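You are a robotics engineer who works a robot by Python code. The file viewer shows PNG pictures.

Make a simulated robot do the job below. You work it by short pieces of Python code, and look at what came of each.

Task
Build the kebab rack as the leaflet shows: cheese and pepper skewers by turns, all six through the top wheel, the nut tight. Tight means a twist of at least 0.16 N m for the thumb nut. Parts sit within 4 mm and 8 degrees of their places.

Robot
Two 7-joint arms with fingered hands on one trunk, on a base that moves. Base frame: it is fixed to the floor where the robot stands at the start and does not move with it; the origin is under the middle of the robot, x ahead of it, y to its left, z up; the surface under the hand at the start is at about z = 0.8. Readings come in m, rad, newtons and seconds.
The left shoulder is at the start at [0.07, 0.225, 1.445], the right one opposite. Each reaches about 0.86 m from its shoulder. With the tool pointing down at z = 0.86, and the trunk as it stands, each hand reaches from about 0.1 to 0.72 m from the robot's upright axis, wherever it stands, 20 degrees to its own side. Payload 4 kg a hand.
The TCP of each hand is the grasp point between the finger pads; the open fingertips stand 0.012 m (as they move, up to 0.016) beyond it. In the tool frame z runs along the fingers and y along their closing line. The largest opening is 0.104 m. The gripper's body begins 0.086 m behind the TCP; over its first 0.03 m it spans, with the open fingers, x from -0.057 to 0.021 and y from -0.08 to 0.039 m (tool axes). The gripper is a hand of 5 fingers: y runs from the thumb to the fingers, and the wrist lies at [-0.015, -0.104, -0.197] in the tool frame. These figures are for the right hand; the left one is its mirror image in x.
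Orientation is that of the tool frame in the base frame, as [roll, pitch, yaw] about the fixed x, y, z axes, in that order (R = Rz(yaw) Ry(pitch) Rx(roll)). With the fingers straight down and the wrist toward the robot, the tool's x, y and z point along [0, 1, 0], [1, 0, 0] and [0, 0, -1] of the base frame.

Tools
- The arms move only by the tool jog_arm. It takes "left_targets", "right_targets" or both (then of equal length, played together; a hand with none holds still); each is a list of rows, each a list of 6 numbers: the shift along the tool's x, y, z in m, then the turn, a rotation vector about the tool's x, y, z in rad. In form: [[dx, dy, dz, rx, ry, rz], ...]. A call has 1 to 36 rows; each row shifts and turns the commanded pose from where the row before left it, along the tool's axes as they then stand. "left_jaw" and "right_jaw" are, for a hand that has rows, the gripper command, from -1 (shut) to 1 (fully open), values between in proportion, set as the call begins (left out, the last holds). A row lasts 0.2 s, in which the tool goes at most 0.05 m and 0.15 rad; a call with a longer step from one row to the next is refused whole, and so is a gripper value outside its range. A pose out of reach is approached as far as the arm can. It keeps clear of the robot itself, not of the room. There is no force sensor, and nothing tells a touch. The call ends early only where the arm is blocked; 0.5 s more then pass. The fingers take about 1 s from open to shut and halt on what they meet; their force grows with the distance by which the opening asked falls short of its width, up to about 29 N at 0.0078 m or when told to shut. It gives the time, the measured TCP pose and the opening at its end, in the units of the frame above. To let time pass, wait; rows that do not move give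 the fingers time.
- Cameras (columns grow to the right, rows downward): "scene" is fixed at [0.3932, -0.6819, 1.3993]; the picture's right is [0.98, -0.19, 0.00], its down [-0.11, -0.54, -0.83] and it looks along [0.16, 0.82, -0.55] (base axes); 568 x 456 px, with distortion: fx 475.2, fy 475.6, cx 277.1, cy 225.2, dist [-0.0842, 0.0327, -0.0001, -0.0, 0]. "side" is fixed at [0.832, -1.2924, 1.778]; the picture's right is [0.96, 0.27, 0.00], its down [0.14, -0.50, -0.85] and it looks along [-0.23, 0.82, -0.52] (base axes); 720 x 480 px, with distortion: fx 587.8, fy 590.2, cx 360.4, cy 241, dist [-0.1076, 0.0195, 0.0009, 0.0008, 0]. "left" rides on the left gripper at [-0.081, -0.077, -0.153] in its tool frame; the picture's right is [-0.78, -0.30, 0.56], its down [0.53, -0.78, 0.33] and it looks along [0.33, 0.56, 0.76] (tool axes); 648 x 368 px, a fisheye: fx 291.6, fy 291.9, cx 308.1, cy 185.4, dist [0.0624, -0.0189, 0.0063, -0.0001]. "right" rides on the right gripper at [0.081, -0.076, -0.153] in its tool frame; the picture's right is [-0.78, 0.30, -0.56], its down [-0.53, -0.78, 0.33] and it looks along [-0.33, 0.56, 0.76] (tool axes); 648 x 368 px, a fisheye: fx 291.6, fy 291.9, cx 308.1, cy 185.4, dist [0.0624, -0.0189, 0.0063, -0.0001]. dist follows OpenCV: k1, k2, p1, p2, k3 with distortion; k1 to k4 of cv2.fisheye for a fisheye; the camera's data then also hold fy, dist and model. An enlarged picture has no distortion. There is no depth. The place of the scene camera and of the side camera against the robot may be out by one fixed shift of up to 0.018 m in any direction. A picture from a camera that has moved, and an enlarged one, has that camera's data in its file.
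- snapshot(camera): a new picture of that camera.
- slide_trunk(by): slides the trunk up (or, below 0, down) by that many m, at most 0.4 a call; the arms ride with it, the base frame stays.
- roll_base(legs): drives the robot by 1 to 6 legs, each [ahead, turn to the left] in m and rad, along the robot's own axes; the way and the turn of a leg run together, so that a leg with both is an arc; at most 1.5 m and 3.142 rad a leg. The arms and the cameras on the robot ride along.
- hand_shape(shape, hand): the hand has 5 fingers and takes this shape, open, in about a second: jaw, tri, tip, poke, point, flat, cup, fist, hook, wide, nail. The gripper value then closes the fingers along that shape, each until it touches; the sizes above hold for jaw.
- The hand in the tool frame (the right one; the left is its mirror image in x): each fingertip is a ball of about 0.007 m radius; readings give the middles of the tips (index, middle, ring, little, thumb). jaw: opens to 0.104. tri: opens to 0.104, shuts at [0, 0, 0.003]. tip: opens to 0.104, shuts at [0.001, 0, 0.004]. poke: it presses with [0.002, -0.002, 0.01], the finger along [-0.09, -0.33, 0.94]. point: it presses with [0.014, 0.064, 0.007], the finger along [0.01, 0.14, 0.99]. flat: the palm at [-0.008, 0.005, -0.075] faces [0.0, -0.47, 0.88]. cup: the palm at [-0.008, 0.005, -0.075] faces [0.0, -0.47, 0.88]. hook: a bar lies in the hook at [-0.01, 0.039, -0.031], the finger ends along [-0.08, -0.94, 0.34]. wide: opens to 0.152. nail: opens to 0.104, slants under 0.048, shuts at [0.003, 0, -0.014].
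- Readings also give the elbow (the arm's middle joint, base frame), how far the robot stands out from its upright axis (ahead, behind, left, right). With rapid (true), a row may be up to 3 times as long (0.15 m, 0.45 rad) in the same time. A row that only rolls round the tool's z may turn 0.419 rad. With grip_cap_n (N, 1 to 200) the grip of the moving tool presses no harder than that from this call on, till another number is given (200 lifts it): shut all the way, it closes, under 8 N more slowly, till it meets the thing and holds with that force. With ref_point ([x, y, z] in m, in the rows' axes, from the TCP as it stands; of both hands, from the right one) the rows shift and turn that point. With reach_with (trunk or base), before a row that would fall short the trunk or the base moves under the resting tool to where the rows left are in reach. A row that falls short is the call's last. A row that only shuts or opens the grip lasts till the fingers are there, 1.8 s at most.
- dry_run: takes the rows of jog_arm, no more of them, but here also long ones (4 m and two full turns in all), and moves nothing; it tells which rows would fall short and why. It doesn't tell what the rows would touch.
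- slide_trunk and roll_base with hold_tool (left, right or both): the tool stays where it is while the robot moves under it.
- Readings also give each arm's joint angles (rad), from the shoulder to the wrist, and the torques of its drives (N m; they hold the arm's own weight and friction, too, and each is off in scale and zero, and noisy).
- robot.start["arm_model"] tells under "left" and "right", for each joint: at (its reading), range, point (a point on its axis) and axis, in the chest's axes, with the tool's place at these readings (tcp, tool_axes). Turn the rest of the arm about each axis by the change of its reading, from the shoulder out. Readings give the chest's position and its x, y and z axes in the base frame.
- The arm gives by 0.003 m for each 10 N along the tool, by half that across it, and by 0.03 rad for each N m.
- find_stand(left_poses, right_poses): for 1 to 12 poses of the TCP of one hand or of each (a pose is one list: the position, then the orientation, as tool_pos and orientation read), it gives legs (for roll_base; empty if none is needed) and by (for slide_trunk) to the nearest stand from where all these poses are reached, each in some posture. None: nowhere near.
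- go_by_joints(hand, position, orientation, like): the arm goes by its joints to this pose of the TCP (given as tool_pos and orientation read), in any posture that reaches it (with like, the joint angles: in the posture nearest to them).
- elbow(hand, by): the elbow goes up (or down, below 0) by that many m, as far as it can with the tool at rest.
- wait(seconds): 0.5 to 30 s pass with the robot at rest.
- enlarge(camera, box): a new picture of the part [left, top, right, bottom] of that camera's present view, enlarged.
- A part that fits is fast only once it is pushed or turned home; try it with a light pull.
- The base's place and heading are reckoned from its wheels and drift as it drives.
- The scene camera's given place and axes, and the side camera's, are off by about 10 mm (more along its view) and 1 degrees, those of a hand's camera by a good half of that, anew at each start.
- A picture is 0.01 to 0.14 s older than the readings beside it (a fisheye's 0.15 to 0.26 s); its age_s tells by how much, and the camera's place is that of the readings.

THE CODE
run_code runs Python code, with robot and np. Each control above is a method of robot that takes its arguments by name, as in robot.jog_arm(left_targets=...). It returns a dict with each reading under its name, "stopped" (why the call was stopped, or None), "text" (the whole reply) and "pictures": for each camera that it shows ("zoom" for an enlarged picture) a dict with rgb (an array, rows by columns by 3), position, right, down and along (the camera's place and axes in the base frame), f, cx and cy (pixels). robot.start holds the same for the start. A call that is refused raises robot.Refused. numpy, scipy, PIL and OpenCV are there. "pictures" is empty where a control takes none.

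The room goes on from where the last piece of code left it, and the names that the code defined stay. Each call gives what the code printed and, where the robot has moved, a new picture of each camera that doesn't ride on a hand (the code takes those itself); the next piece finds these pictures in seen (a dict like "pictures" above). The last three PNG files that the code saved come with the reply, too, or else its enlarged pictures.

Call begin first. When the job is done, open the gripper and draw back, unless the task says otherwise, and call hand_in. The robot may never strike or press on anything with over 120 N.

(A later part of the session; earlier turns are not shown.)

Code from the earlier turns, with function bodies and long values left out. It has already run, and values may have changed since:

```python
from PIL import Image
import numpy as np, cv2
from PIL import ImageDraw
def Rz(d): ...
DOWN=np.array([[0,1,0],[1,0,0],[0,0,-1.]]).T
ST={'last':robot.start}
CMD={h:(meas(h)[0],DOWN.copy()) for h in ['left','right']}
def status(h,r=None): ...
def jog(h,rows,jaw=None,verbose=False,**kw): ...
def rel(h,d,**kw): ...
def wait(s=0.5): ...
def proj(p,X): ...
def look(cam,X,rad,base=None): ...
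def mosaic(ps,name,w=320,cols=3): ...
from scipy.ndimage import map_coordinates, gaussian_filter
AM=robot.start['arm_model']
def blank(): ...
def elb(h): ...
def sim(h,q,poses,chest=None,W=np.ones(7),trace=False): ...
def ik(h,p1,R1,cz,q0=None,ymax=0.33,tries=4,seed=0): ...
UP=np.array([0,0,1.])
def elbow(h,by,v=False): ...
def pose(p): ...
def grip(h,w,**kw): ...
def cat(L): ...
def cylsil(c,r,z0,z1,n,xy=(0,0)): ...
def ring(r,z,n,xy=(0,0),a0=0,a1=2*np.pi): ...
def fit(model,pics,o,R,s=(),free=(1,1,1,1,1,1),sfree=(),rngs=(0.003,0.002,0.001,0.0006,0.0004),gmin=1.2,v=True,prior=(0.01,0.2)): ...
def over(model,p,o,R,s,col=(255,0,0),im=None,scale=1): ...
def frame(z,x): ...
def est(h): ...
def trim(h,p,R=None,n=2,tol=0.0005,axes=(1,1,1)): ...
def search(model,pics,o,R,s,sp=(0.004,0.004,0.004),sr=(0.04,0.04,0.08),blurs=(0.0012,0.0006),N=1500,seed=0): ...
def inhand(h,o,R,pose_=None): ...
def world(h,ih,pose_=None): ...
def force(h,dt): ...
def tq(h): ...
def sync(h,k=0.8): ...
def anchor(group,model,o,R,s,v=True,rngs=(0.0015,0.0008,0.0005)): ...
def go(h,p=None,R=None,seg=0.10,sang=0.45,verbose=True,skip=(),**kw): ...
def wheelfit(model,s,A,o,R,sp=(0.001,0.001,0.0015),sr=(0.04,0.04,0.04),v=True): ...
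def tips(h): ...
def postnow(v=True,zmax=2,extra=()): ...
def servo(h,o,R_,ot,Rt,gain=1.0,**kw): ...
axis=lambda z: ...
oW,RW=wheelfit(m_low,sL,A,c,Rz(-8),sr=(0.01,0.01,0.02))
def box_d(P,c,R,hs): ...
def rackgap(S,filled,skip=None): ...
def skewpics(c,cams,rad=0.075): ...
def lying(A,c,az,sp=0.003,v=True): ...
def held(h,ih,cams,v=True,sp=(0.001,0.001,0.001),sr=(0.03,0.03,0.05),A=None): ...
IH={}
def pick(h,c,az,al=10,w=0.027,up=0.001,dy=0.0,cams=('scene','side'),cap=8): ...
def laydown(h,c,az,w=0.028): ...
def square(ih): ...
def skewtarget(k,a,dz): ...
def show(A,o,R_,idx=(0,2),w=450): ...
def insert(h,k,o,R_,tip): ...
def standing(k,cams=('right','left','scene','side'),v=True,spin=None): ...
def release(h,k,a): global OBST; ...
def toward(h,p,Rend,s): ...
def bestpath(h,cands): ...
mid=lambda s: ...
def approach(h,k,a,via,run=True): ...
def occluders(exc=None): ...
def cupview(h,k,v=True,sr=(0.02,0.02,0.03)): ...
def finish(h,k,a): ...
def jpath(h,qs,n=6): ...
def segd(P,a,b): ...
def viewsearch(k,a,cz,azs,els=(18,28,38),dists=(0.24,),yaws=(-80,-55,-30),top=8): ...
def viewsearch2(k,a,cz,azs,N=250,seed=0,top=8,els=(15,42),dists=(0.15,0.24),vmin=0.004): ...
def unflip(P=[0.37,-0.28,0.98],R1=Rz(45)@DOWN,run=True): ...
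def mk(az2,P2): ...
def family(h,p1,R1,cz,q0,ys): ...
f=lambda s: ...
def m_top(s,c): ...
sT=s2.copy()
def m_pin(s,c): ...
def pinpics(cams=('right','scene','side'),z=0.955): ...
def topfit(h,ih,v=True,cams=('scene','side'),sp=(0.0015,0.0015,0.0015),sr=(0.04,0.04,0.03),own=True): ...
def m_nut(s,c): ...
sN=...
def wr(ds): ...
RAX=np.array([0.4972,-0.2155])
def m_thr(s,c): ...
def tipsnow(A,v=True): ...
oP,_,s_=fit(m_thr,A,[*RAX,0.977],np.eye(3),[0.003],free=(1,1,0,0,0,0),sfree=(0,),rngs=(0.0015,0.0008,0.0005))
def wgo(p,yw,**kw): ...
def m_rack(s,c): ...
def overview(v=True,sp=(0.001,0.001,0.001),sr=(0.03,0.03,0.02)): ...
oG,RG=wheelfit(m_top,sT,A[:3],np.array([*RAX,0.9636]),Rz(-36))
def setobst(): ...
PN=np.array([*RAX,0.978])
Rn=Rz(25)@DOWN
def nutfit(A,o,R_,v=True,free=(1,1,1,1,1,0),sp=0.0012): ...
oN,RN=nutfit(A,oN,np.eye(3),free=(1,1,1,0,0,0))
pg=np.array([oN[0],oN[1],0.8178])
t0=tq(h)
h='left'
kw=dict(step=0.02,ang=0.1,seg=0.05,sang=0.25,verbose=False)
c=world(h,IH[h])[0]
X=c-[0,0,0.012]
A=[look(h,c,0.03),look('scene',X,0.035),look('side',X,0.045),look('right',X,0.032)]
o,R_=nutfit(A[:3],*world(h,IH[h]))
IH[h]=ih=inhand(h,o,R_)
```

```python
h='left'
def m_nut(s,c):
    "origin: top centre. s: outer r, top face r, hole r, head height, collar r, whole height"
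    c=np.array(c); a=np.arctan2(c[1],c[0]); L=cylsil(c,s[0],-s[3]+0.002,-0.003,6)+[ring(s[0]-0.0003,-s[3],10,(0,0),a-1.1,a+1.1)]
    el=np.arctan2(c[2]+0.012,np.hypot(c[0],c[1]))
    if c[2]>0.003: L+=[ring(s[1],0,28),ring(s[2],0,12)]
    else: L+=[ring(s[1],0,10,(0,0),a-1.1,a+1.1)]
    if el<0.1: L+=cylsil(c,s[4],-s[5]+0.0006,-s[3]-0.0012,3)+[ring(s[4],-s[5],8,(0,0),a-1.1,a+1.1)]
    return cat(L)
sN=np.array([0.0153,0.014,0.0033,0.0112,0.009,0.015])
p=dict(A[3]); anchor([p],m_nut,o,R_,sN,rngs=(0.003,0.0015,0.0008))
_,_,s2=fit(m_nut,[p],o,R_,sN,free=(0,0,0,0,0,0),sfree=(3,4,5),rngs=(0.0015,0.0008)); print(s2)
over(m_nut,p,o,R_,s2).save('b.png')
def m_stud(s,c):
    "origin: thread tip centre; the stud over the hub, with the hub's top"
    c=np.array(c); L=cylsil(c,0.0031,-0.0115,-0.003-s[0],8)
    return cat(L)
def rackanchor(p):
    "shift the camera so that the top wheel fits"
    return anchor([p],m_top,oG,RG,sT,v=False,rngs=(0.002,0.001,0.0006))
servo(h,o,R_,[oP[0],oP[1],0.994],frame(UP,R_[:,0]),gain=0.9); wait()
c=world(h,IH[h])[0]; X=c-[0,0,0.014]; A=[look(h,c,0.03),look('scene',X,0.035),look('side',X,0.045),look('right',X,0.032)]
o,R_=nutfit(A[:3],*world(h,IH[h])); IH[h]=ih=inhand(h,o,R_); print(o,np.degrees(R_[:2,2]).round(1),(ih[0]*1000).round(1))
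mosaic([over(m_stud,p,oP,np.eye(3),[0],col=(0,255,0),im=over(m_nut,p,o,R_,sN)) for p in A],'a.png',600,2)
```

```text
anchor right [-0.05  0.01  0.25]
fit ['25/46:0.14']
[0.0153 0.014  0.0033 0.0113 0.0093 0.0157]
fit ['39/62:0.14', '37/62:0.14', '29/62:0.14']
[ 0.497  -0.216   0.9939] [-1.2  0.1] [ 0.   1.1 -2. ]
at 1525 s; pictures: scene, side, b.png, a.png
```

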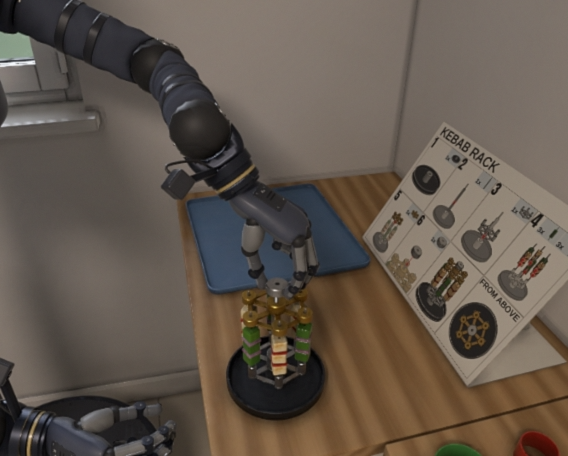

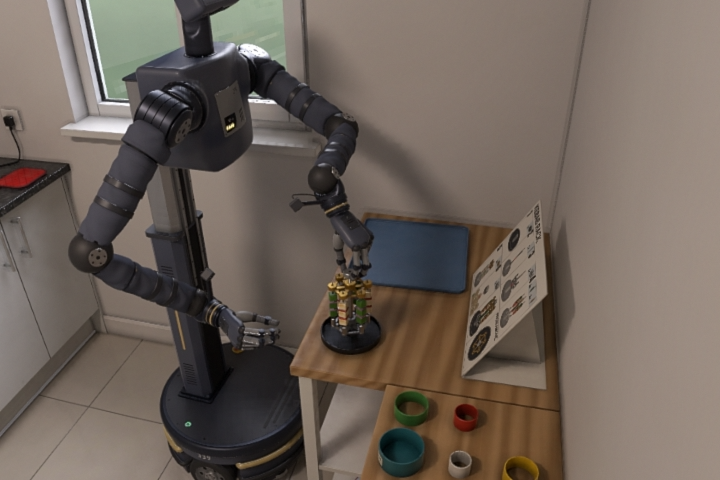

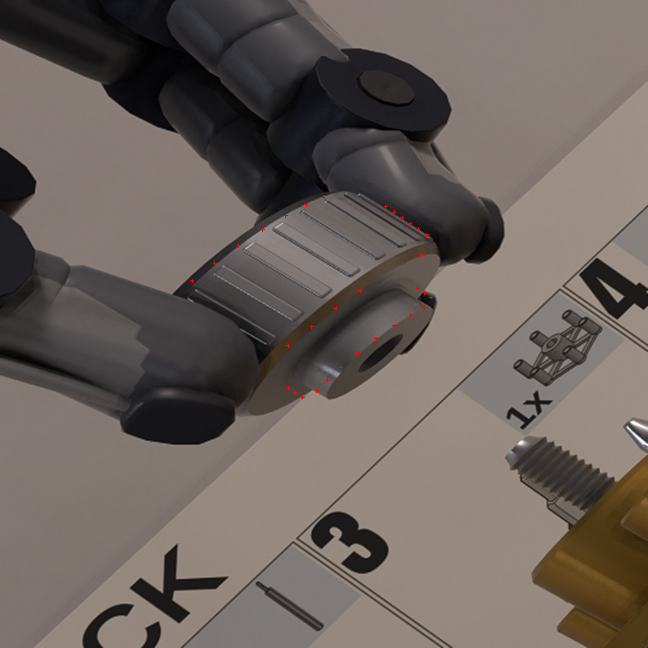

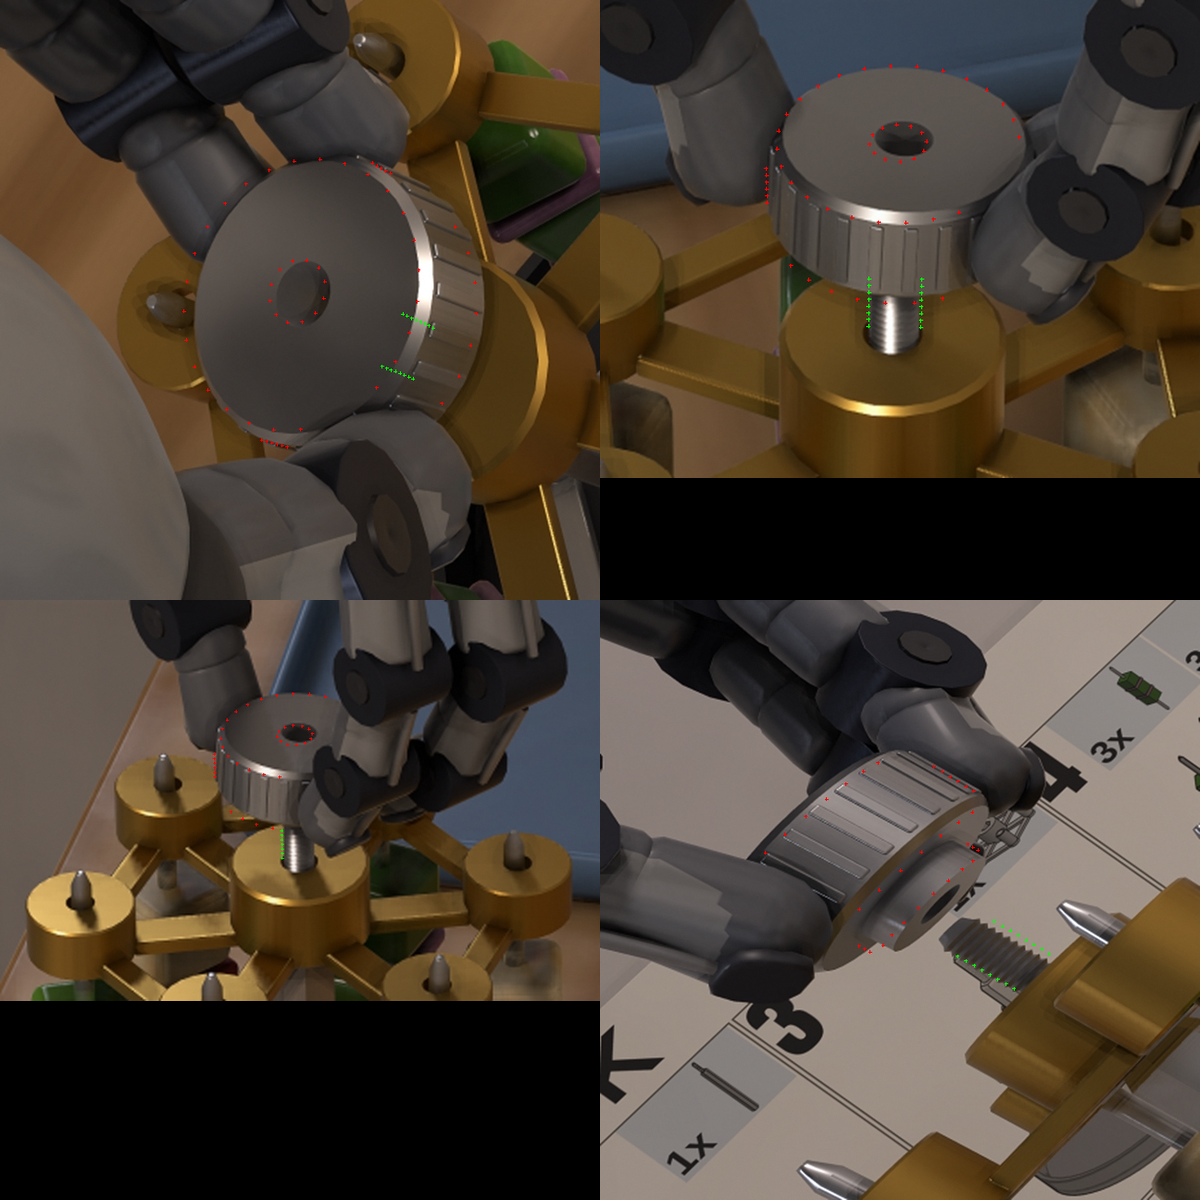

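```python
sN=np.array([0.0153,0.014,0.0033,0.0112,0.008,0.015])
def latfit(p,model,o,R_,s,dof2=True,rngs=(0.0015,0.0008,0.0005)):
    oc,Rc=pose(p); d=(o-oc)/np.linalg.norm(o-oc); u=np.cross(UP,d); u/=np.linalg.norm(u); F=frame(d,u); Q=F.T@R_
    mm=lambda s_,c:(lambda P,T:(P@Q.T,T@Q.T))(*model(s_,Q.T@c))
    o2,_,_=fit(mm,[p],o,F,s,free=(1,int(dof2),0,0,0,0),rngs=rngs,v=False); return o2,u
def nutrel(v=True):
    c,Rc=world('left',IH['left']); X=c-[0,0,0.014]; A=[look('left',c,0.03),look('scene',X,0.035),look('side',X,0.045),look('right',X,0.032)]
    o,R_=nutfit(A,c,Rc,v=v); IH['left']=inhand('left',o,R_); U=[];b=[]
    for p,wt in zip(A[1:],(1,0.6,1)):
        on,u=latfit(p,m_nut,o,R_,sN); zc=o[2]-0.015
        q=dict(p); q['mask']=(lambda P:P[:,2]<zc-0.0085) if p['cam']!='right' else (lambda P:P[:,2]<zc)
        os_,_=latfit(q,m_stud,oP,np.eye(3),[0],False,rngs=(0.001,0.0006)); U.append(u[:2]*wt); b.append(wt*(on-R_[:,2]*0.012-os_)@u)
        if v: print(p['cam'],'nut',round((on-o)@u*1000,2),'stud',round((os_-oP)@u*1000,2))
    e=np.linalg.lstsq(np.array(U),np.array(b),rcond=None)[0]
    print('nut-thread mm',(e*1000).round(2),'res',((np.array(U)@e-b)*1000).round(2),'top z',round(o[2],4),'tilt',np.degrees(R_[:2,2]).round(1),'in hand',(IH['left'][0]*1000).round(1)); return e,o,R_,A
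e,o,R_,A=nutrel()
for it in range(4):
    if np.hypot(*e)<0.0006 and np.hypot(*R_[:2,2])<0.02: break
    b0=o-R_[:,2]*0.012; servo('left',b0,R_,[b0[0]-0.85*e[0],b0[1]-0.85*e[1],0.9935-0.012],frame(UP,R_[:,0]),gain=0.6); wait(); e,o,R_,A=nutrel(False)
mosaic([over(m_stud,p,oP,np.eye(3),[0],col=(0,255,0),im=over(m_nut,p,o,R_,sN)) for p in (A[1],A[3])],'a.png',600,2)
```

```text
fit ['41/62:0.08', '31/62:0.18', '23/62:0.14', '28/46:0.07']
scene nut -0.56 stud 0.23
side nut -0.36 stud -0.26
right nut -0.04 stud 0.11
nut-thread mm [ 0.73 -1.49] res [ 0.17 -0.27 -0.09] top z 0.9944 tilt [-1.7  1.3] in hand [-0.3  1.  -2.5]
nut-thread mm [-0.57 -0.07] res [ 0.17 -0.26 -0.08] top z 0.9931 tilt [ 1.  -0.6] in hand [-0.2  0.9 -1.5]
nut-thread mm [-0.55  0.19] res [ 0.09 -0.13 -0.04] top z 0.9943 tilt [3.7 4.9] in hand [ 0.2 -0.1 -2.3]
nut-thread mm [0.1  0.37] res [ 0.1  -0.16 -0.05] top z 0.9939 tilt [-0.1  1.4] in hand [ 0.1  0.6 -1.7]
nut-thread mm [-0.46 -0.15] res [ 0.08 -0.13 -0.04] top z 0.993 tilt [-5.3 -0.2] in hand [-0.   0.7 -2.3]
at 1530 s; pictures: scene, side, a.png
```

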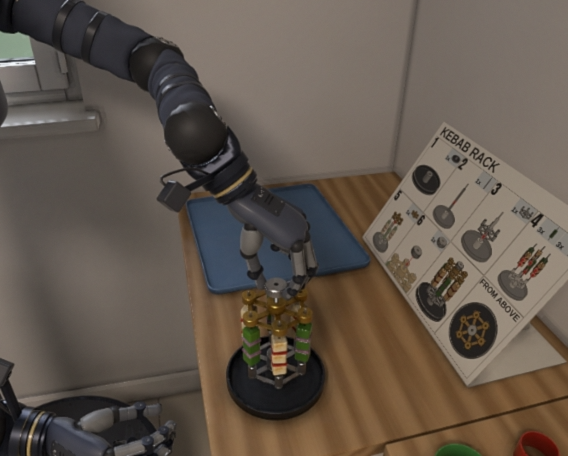

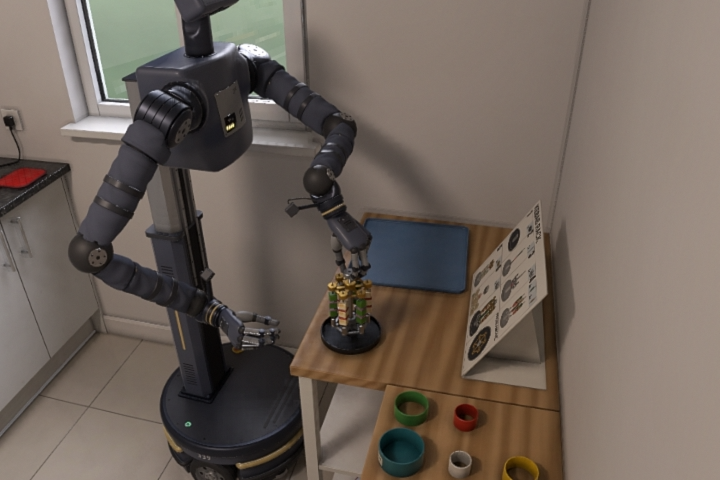

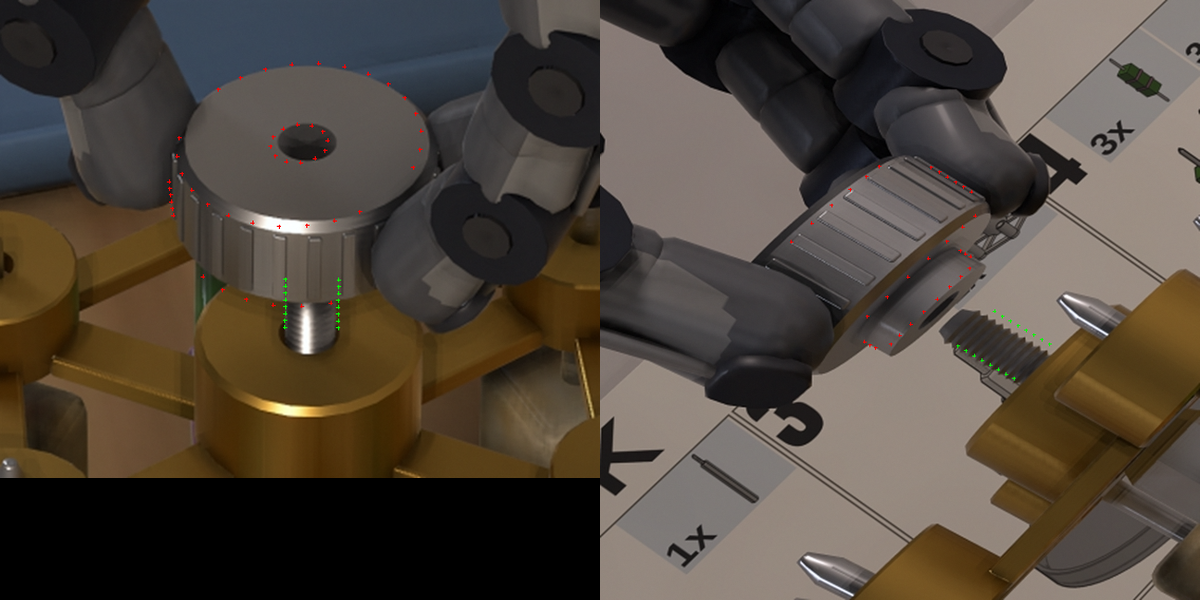

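```python
def nuttilt(A,o,R_,s=None,sfree=(),v=False):
    s=sN if s is None else s; B=[dict(p) for p in A]
    for it,rg in enumerate([(0.0015,0.0008),(0.0008,0.0005),(0.0006,0.0004),(0.0005,0.0004)]):
        for p in B:
            oc,Rc=pose(p); o2,_=latfit(p,m_nut,o,R_,s,rngs=rg); p['pose']=(oc-(o2-o),Rc)
        o,R_,s=fit(m_nut,B,o,R_,s,free=(1,1,1,1,1,0),sfree=sfree if it else (),rngs=rg,v=v and it==3)
    return o,R_,s,B
for R00 in (R_,np.eye(3)):
    o2,R2,s2,B=nuttilt(A,o,R00,sfree=(0,1,2,3,4,5),v=True); print(np.degrees(R2[:2,2]).round(1),s2)
print('hand tilt',np.degrees(-CMD['left'][1][:2,2]).round(1))
mosaic([over(m_nut,p,o2,R2,s2) for p in B],'a.png',600,2)
```

```text
fit ['48/62:0.04', '47/62:0.03', '36/62:0.04', '32/46:0.05']
[0.2 0.8] [0.0154 0.014  0.0034 0.0113 0.0081 0.0153]
fit ['48/62:0.03', '48/62:0.02', '38/62:0.04', '28/46:0.02']
[0.3 0.8] [0.0154 0.014  0.0034 0.011  0.0081 0.0146]
hand tilt [-0.8 -1.3]
at 1530 s; pictures: a.png
```

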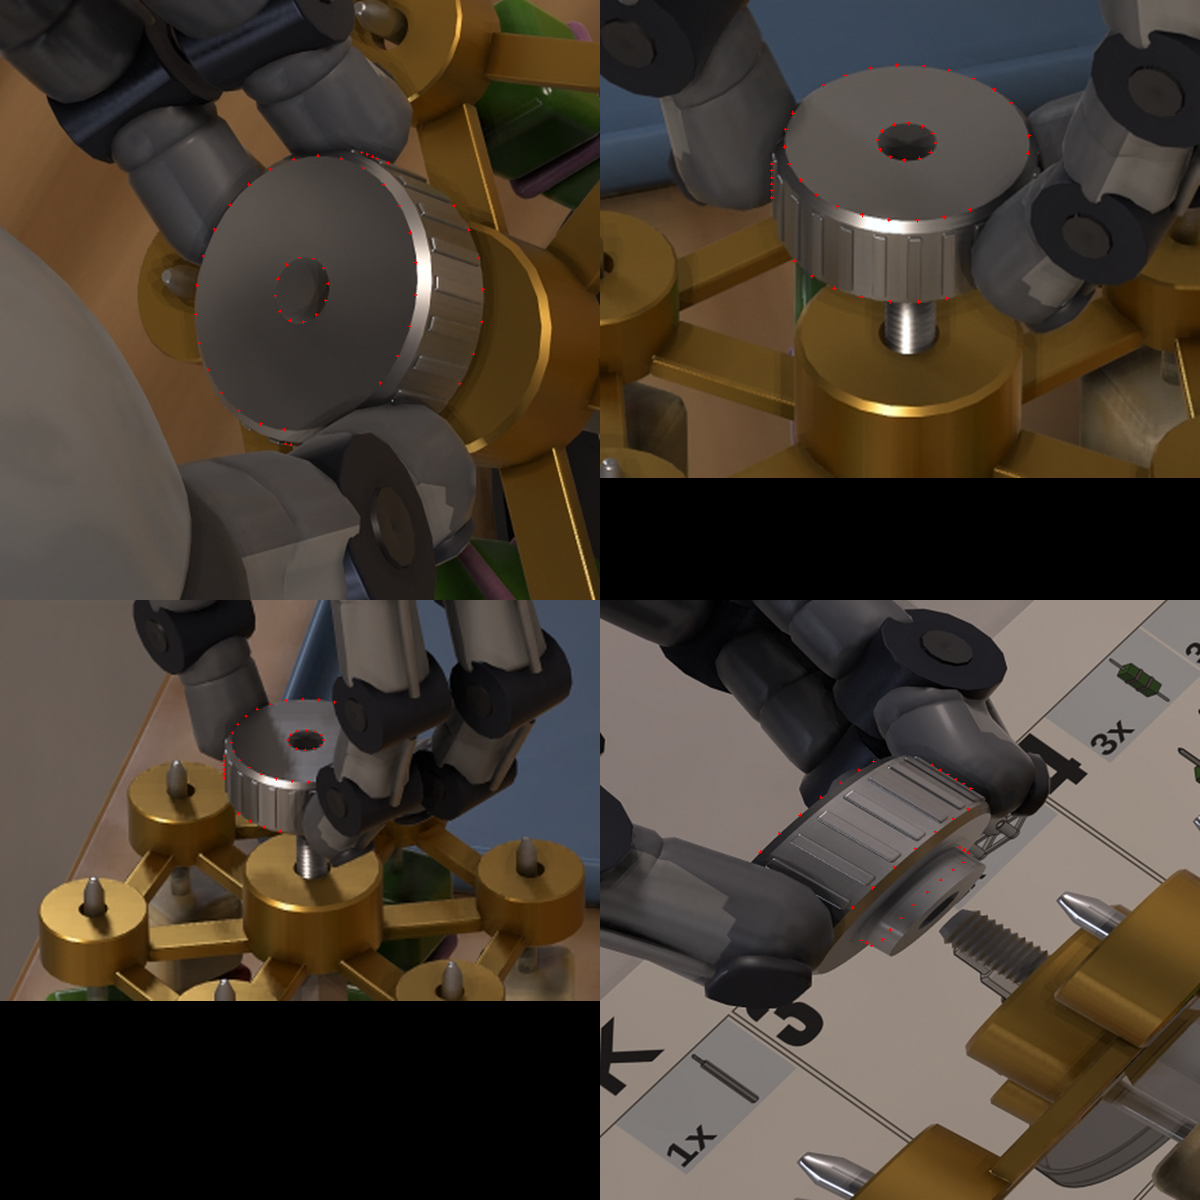

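```python
sN=np.array([0.0154,0.014,0.0034,0.0111,0.0081,0.0152]); IH['left']=inhand('left',o2,R2)
def nutrel(v=True,stud=True):
    c,Rc=world('left',IH['left']); X=c-[0,0,0.014]; A=[look('left',c,0.03),look('scene',X,0.035),look('side',X,0.045),look('right',X,0.032)]
    o,R_,_,B=nuttilt(A,c,Rc)
    # place from the fixed cameras and the low one
    o,_,_=fit(m_nut,A[1:],o,R_,sN,free=(1,1,1,0,0,0),rngs=(0.0015,0.0008),v=False)
    IH['left']=inhand('left',o,R_); U=[];b=[]; e=(o-oP)[:2]
    if stud:
      for p,wt in zip(A[1:],(1,0.6,1)):
        on,u=latfit(p,m_nut,o,R_,sN); zc=o[2]-0.015
        q=dict(p); q['mask']=(lambda P:P[:,2]<zc-0.0065) if p['cam']!='right' else (lambda P:P[:,2]<zc)
        os_,_=latfit(q,m_stud,oP,np.eye(3),[0],False,rngs=(0.001,0.0006)); U.append(u[:2]*wt); b.append(wt*(on-R_[:,2]*0.014-os_)@u)
      e=np.linalg.lstsq(np.array(U),np.array(b),rcond=None)[0]
    print('nut-thread mm',(e*1000).round(2),'top z',round(o[2],4),'tilt',np.degrees(R_[:2,2]).round(1),'in hand',(IH['left'][0]*1000).round(1)); return e,o,R_,A
h='left'; e,o,R_,A=nutrel()
for it in range(4):
    if np.hypot(*e)<0.0007: break
    rel(h,[-0.8*e[0],-0.8*e[1],0],verbose=False); wait(); e,o,R_,A=nutrel()
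t0=tq(h)
for i in range(8):
    rel(h,[-0.4*e[0],-0.4*e[1],-0.0015],verbose=False); wait(); F=force(h,tq(h)-t0); e,o,R_,A=nutrel(stud=i<3); print('   F',F[:3].round(1),'lag',round((est(h)[0]-CMD[h][0])[2]*1000,1))
    if F[2]>2.2: break
mosaic([A[1],A[3]],'a.png',600,2)
```

```text
nut-thread mm [-0.83 -0.15] top z 0.9932 tilt [0.3 0.8] in hand [ 0.4  1.4 -2.6]
nut-thread mm [ 0.45 -0.35] top z 0.9927 tilt [0.1 0.8] in hand [ 0.6  0.9 -2.4]
nut-thread mm [0.65 0.07] top z 0.9904 tilt [0.1 0.7] in hand [-0.4  0.1 -1.4]
   F [0.1 0.2 0.5] lag -0.3
nut-thread mm [-0.18 -0.05] top z 0.99 tilt [0.1 0.9] in hand [ 0.2  0.9 -1.3]
   F [ 0.1 -0.2  1. ] lag 0.9
nut-thread mm [-0.49 -0.59] top z 0.9886 tilt [1.9 1.2] in hand [ 0.2  0.4 -2. ]
   F [0.4 0.4 0.9] lag 0.4
nut-thread mm [0.52 0.76] top z 0.9872 tilt [2.1 1.3] in hand [ 0.2  0.1 -1.8]
   F [ 0.5 -0.9 -0.1] lag 0.6
nut-thread mm [-0.11  0.46] top z 0.9853 tilt [1.8 0.9] in hand [ 0.7  0.5 -2.3]
   F [0.6 0.5 0.6] lag -0.3
nut-thread mm [-0.39  0.24] top z 0.9838 tilt [-0.1 -0.1] in hand [ 0.3  0.3 -1.4]
   F [ 1.3 -0.4  0.5] lag 0.7
nut-thread mm [-0.18 -0.1 ] top z 0.9839 tilt [-0.3 -0.2] in hand [ 0.1  0.2 -1.9]
   F [0.4 1.1 4. ] lag 1.7
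at 1538 s; pictures: scene, side, a.png
```

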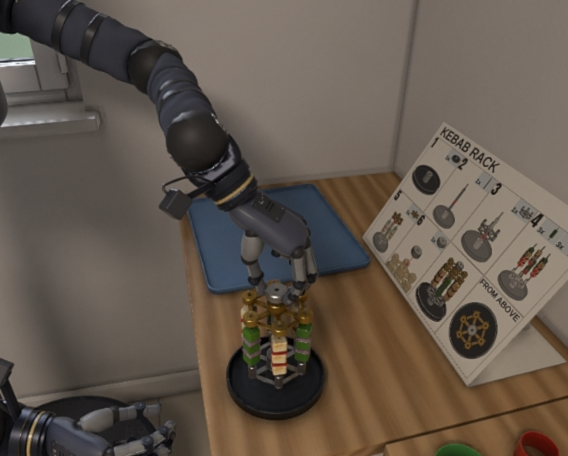

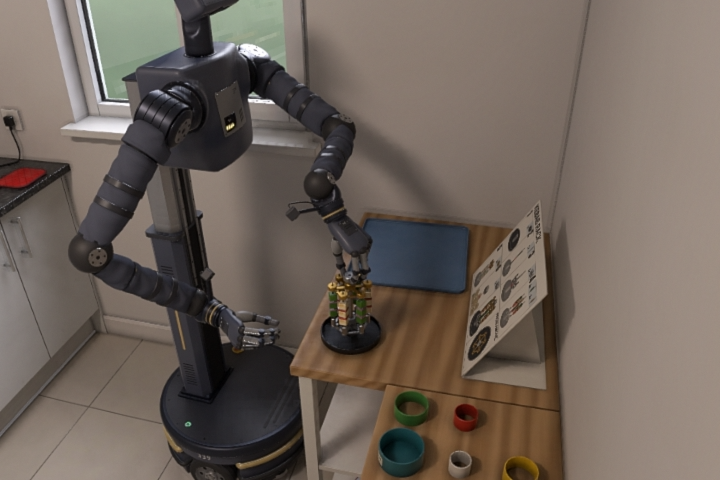

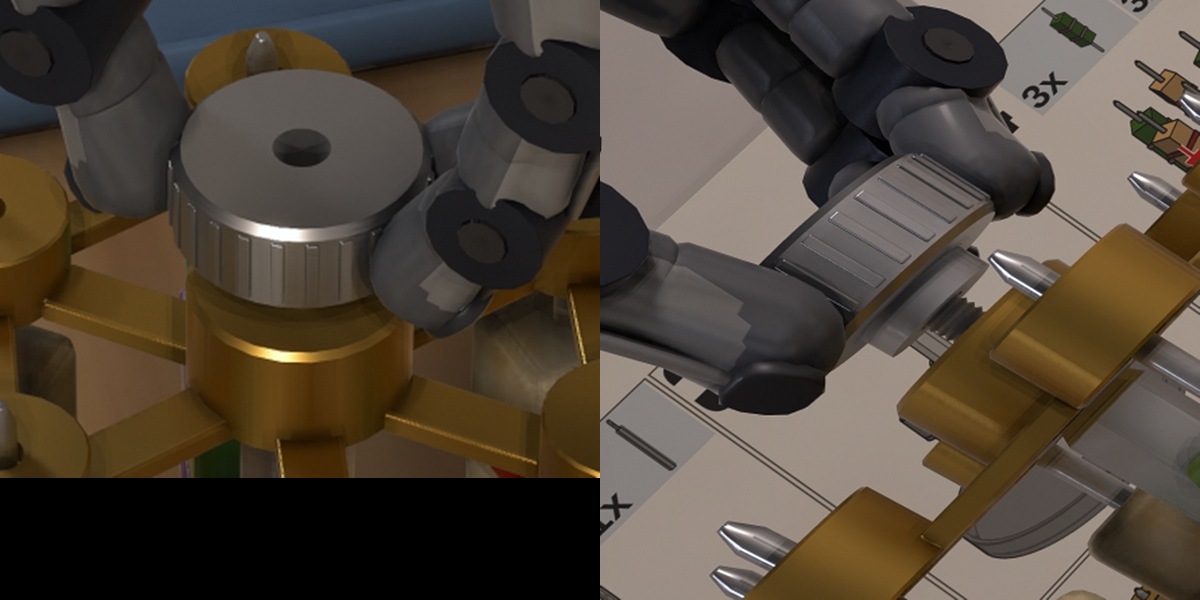

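```python
h='left'
def yawof(h): R=CMD[h][1]; return np.degrees(np.arctan2(R[1,1],R[0,1]))
def rackpose(v=True):
    A=[look('scene',oW+[0,0,0.0],0.075),look('side',oW+[0,0,0.0],0.09),look('scene',oG,0.068),look('side',oG,0.085)]
    o,R_,_=fit(m_top,A[2:],oG,RG,sT,rngs=(0.002,0.001,0.0006),v=False)
    if v: print('top wheel',((o-oG)*1000).round(1),'tilt',np.degrees(R_[:2,2]).round(1),'yaw',round(np.degrees(np.arctan2(R_[1,0],R_[0,0])),1))
    return o,R_,A
rel(h,[0,0,0.0005],verbose=False); wait(); t0=tq(h)
for i in range(3):
    go(h,CMD[h][0],Rz(-23)@CMD[h][1],ang=0.08,skip=('obst',),verbose=False); wait()
    e,o,R_,A=nutrel(stud=False); print('   yaw',round(yawof(h)),'err',((est(h)[0]-CMD[h][0])*1000).round(1)); rackpose()
print(status(h)); mosaic([A[1],A[3]],'a.png',600,2)
```

```text
nut-thread mm [ 0.22 -0.16] top z 0.984 tilt [-0.1 -0.1] in hand [ 0.2  0.6 -1.9]
   yaw -51 err [-0.2 -0.6  1.4]
top wheel [ 0.2  0.9 -1.1] tilt [ 0.9 -0.3] yaw -35.1
nut-thread mm [ 0.1  -0.31] top z 0.9841 tilt [-0.3 -0.2] in hand [-0.4 -0.4 -2.3]
   yaw -74 err [ 0.8 -1.5  1.1]
top wheel [ 0.4  0.7 -1.2] tilt [0.2 0.2] yaw -35.6
nut-thread mm [-0.62 -0.06] top z 0.9834 tilt [-0.1 -0. ] in hand [ 0.1 -0.2 -1.8]
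   yaw -97 err [-0.6 -1.1  0.8]
top wheel [ 0.  -0.3 -0.3] tilt [-0.4  1. ] yaw -35.9
left t=1544.6 p=[ 0.4966 -0.2155  0.9818] err_mm=[-0.4 -1.2  1. ] rot_deg=[-0.08 -0.08  0.26] w=0.0220 q=[ 1.17 -0.14 -1.43  1.    1.52 -0.97 -0.7 ]
at 1545 s; pictures: scene, side, a.png
```

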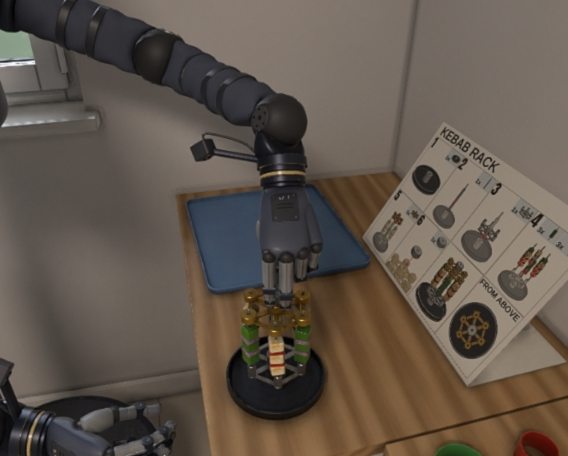

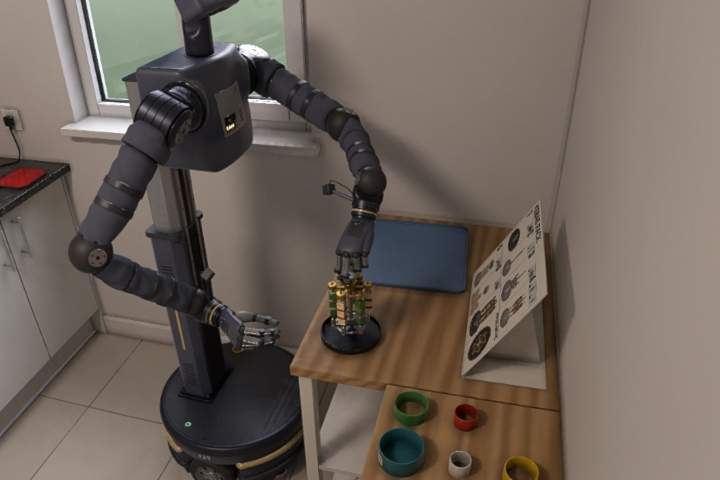

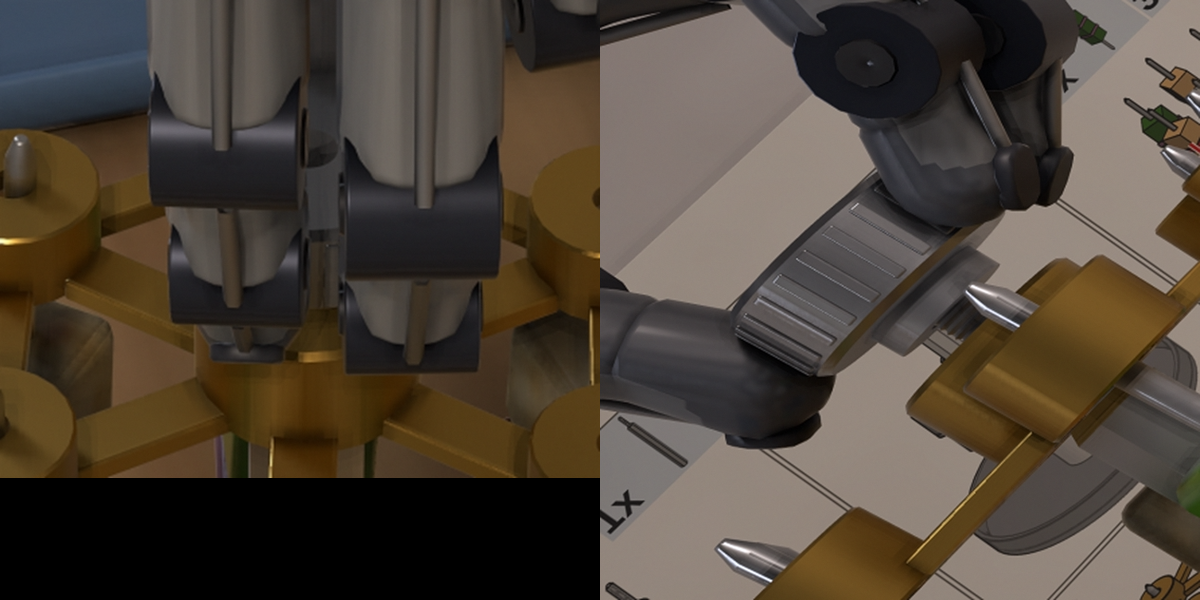

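```python
h='left'; NS=dict(z=0.9837,n=1,ang=69.0,off=np.array([0.0003,0.0008,-0.0003]),log=[])
def nutz():
    "height of the nut's top from the fixed cameras, and from the low camera against the gold hub"
    c=np.array([oP[0],oP[1],NS['z']]); X=np.array([oP[0],oP[1],0.972]); A=[look('scene',X,0.035),look('side',X,0.045),look('right',X,0.032)]
    o,_,_=fit(m_nut,A[:2],c,np.eye(3),sN,free=(1,1,1,0,0,0),rngs=(0.001,0.0006,0.0004),v=False,prior=(0.001,0.2))
    zs=latfit(A[0],m_nut,c,np.eye(3),sN,rngs=(0.001,0.0006,0.0004))[0]; oc=pose(A[0])[0]; d=zs-oc; t=np.linalg.norm((c-oc)[:2])/np.linalg.norm(d[:2]); zs=(oc+d*t)[2]
    zr=latfit(A[2],m_nut,c,np.eye(3),sN,rngs=(0.0015,0.0008,0.0004))[0][2]
    return o,zs,zr,A
def stroke(y0=-24,y1=-99,cap=5,push=0.0007):
    grip(h,0.039,grip_cap_n=cap)
    P=np.array([oP[0],oP[1],NS['z']-0.0018])
    go(h,P+NS['off'],Rz(y0)@DOWN,ang=0.14,sang=0.7,skip=('obst',),verbose=False); wait()
    if ST['last']['left_elbow'][2]>1.20: elbow(h,-0.04); wait()
    e=est(h)[0]-P; NS['off']=NS['off']-0.3*e
    if np.hypot(*e[:2])>0.0012 or abs(e[2])>0.0015: rel(h,-0.8*e,verbose=False); wait()
    o,zs,zr,A=nutz(); NS['z']=0.5*NS['z']+0.5*(zs-0.0002); NS['log'].append((NS['ang'],o[2],zs,zr))
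    grip(h,0,grip_cap_n=cap); t0=tq(h)
    go(h,CMD[h][0]-[0,0,push],Rz(y1)@DOWN,ang=0.1,sang=0.7,skip=('obst',),verbose=False); wait()
    NS['n']+=1; NS['ang']+=y0-y1
    print(f"n {NS['n']} before: nut {((o-oP)[:2]*1000).round(1)} z {o[2]:.4f} {zs:.4f} {zr:.4f} | hand err {(e*1000).round(1)} end {((est(h)[0]-P)*1000).round(1)} w {ST['last']['left_width']:.4f} q7 torque {tq(h)[6]:.2f} elbow z {ST['last']['left_elbow'][2]:.3f}")
    return A
for i in range(4): A=stroke()
rackpose(); mosaic([A[0],A[2]],'a.png',600,2)
```

```text
n 2 before: nut [-0.6 -0.1] z 0.9840 0.9837 0.9834 | hand err [-1.1 -1.2  0.1] end [0.3 0.6 0.4] w 0.0235 q7 torque -0.01 elbow z 1.211
n 3 before: nut [-0.3  0.6] z 0.9838 0.9842 0.9832 | hand err [0.6 0.5 1.4] end [-0.2  1.   1.9] w 0.0231 q7 torque 0.10 elbow z 1.208
n 4 before: nut [-0.3  0.2] z 0.9836 0.9837 0.9834 | hand err [-0.6 -1.5  2.3] end [ 0.2  0.5 -0.4] w 0.0250 q7 torque 0.09 elbow z 1.209
n 5 before: nut [-0.3  0. ] z 0.9840 0.9842 0.9832 | hand err [-0.6  0.9  2. ] end [0.9 0.1 0.2] w 0.0208 q7 torque 0.03 elbow z 1.215
top wheel [ 0.1  1.3 -1.3] tilt [-1.3  0.3] yaw -36.3
at 1594 s; pictures: scene, side, a.png
```

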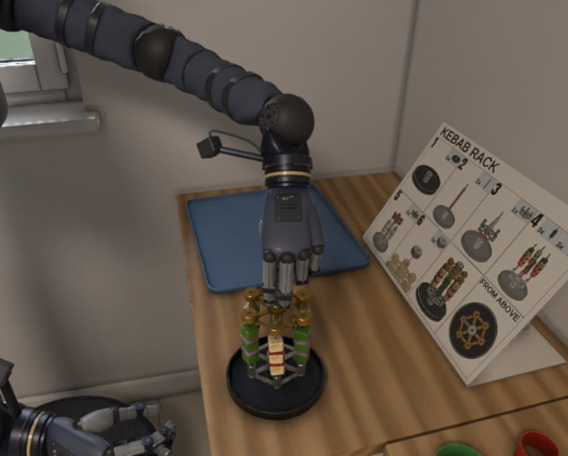

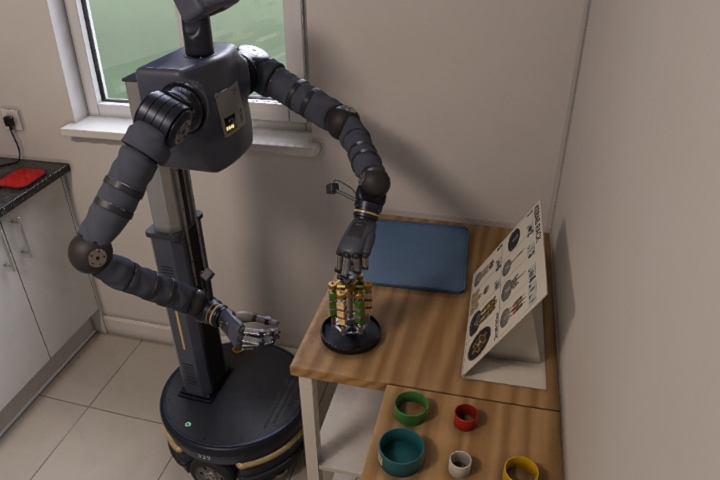

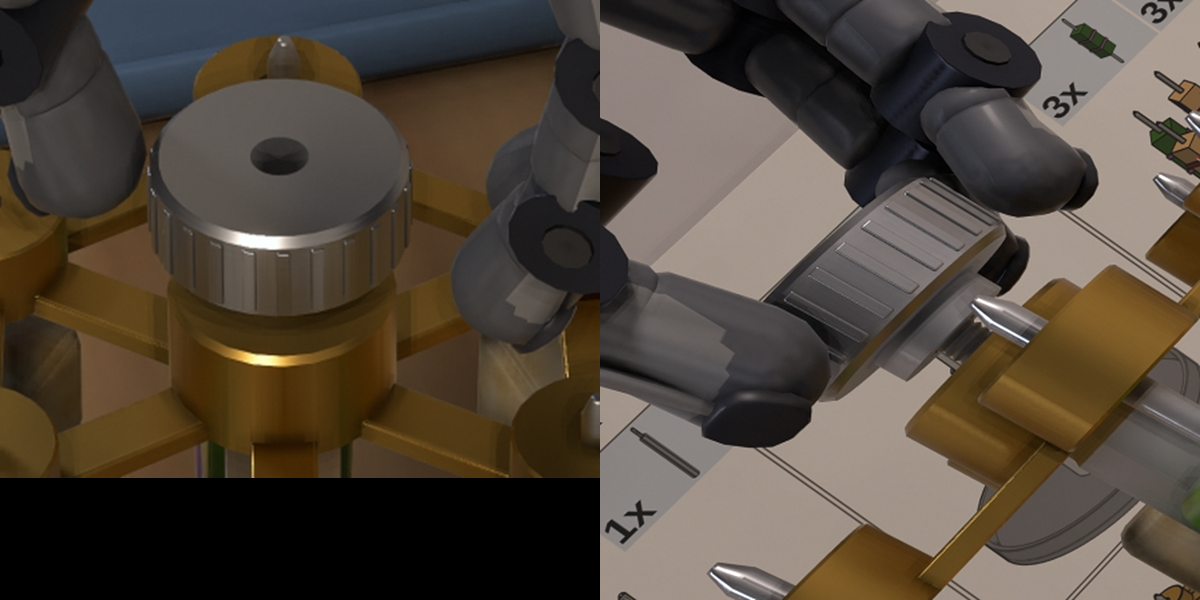

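```python
def sideview(p,c,w=0.03,z0=0.945,z1=0.995,res=0.00008):
    oc=pose(p)[0]; d=(np.array(c)-oc)*[1,1,0]; d/=np.linalg.norm(d); u=np.cross(d,UP)
    U,Z=np.meshgrid(np.arange(-w,w,res),np.arange(z1,z0,-res)); P=np.array([c[0],c[1],0])+U.ravel()[:,None]*u+Z.ravel()[:,None]*UP
    uv=proj(p,P).reshape(U.shape+(2,)).astype('float32'); im=Image.fromarray(cv2.remap(np.asarray(p['rgb']).astype('uint8'),uv[...,0],uv[...,1],cv2.INTER_CUBIC)); dr=ImageDraw.Draw(im)
    for z in np.arange(0.95,z1,0.005): v=(z1-z)/res; dr.line([0,v,10,v],fill=(255,255,0)); dr.text((12,v-5),f'{z:.3f}',fill=(255,255,0))
    return im
def rlook(): return look('right',np.array([oP[0],oP[1],0.972]),0.03)
ims=[sideview(A[2],oP),sideview(rlook(),oP)]
t0=tq(h); z0=est(h)[0][2]
rel(h,[0,0,0.0025],verbose=False); wait(); print('pull F',force(h,tq(h)-t0)[:3].round(1),'dz',(est(h)[0][2]-z0)*1000)
ims.append(sideview(rlook(),oP)); rel(h,[0,0,-0.0025],verbose=False); wait()
mosaic(ims,'a.png',600,3)
```

```text
pull F [-1.4  1.2 -4.7] dz 0.15184967515702308
at 1596 s; pictures: scene, side, a.png
```

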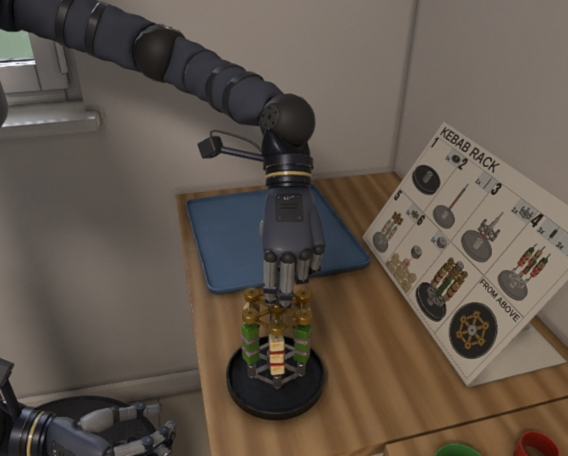

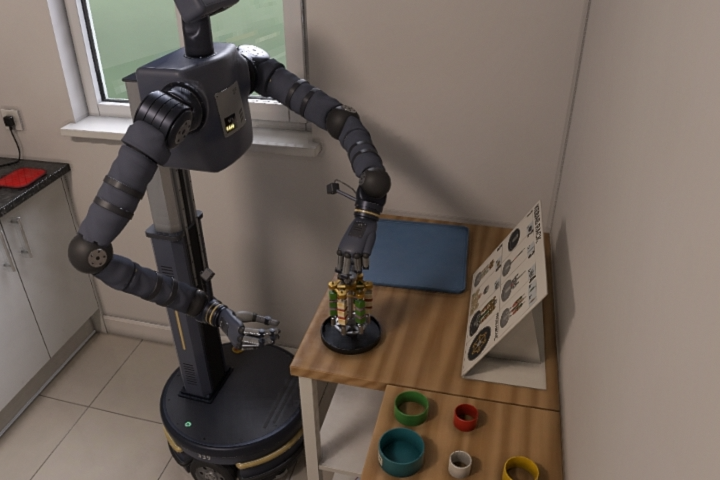

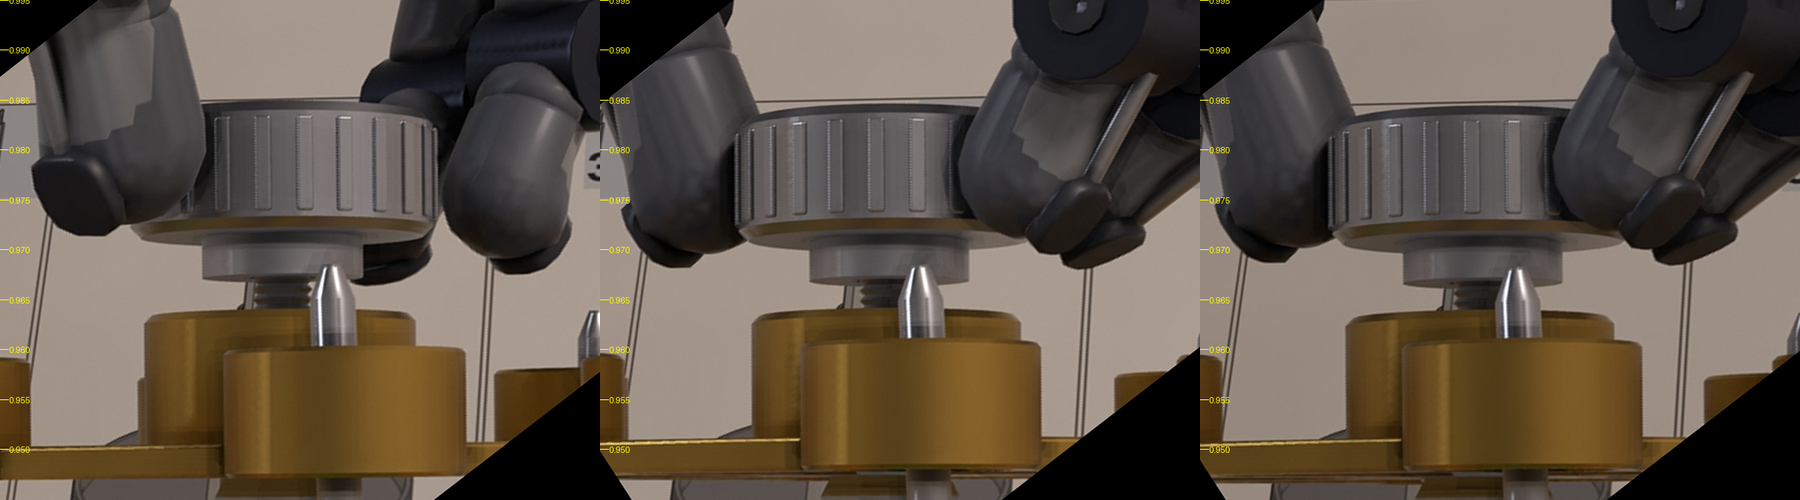

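```python
def gapnow(p=None):
    p=p or rlook(); im=sideview(p,oP); a=gaussian_filter(np.asarray(im).astype(float),(1,1,0)); res=0.00008; zs=0.995-np.arange(a.shape[0])*res; col=lambda u0,u1:a[:,int((0.03+u0)/res):int((0.03+u1)/res)].mean(1)
    c=col(-0.011,-0.009); gold=(c[:,0]-c[:,2])/(c.sum(1)+1); m=(zs<0.9662)&(zs>0.961); g=np.gradient(gold); zh=zs[m][np.argmax(g[m])]
    c=col(0.000,0.003).sum(1); g=-np.gradient(c); m=(zs<0.9862)&(zs>0.978); 
    c2=col(0.000,0.003); m2=m&(np.roll(c,6)>0.85*c[(zs>0.987)&(zs<0.989)].mean()); zn=zs[m2][np.argmax(g[m2])] if m2.any() else np.nan
    return zn-zh,zn,zh,im
print([round(x*1000,2) for x in gapnow(A[2])[:3]])
NS['z']=0.9828
def stroke(y0=-24,y1=-99,cap=5,push=0.0007):
    grip(h,0.039,grip_cap_n=cap)
    P=np.array([oP[0],oP[1],NS['z']-0.0018])
    go(h,P+NS['off'],Rz(y0)@DOWN,ang=0.14,sang=0.7,skip=('obst',),verbose=False); wait()
    if ST['last']['left_elbow'][2]>1.20: elbow(h,-0.04); wait()
    e=est(h)[0]-P; NS['off']=NS['off']-0.3*e
    if np.hypot(*e[:2])>0.0012 or abs(e[2])>0.0015: rel(h,-0.8*e,verbose=False); wait()
    d,zn,zh,im=gapnow(); NS['log'].append((NS['ang'],d))
    if np.isfinite(d): NS['z']=float(np.clip(0.9635+d-0.0012,NS['z']-0.0007,NS['z']))
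    grip(h,0,grip_cap_n=cap); t0=tq(h)
    go(h,CMD[h][0]-[0,0,push],Rz(y1)@DOWN,ang=0.1,sang=0.7,skip=('obst',),verbose=False); wait()
    NS['n']+=1; NS['ang']+=y0-y1
    print(f"n {NS['n']} before: top over hub {d*1000:.2f} ({zn:.4f} {zh:.4f}) | hand err {(e*1000).round(1)} end {((est(h)[0]-P)*1000).round(1)} w {ST['last']['left_width']:.4f} q7 torque {tq(h)[6]:.2f}")
    return im
ims=[stroke() for i in range(3)]
rackpose(); mosaic(ims,'a.png',600,3)
```

```text
[np.float64(21.44), np.float64(985.24), np.float64(963.8)]
n 6 before: top over hub 21.44 (0.9853 0.9639) | hand err [-0.8 -0.6  1.5] end [ 0.2 -0.1  0.7] w 0.0246 q7 torque 0.03
n 7 before: top over hub 20.56 (0.9848 0.9643) | hand err [0.1 1.1 1.1] end [ 0.5 -0.5  0.6] w 0.0227 q7 torque 0.05
n 8 before: top over hub 20.48 (0.9844 0.9640) | hand err [0.3 0.8 1.7] end [-1.1  0.2 -0.4] w 0.0219 q7 torque 0.04
top wheel [-0.1  1.3 -1.3] tilt [-0.2  0.7] yaw -36.0
at 1631 s; pictures: scene, side, a.png
```

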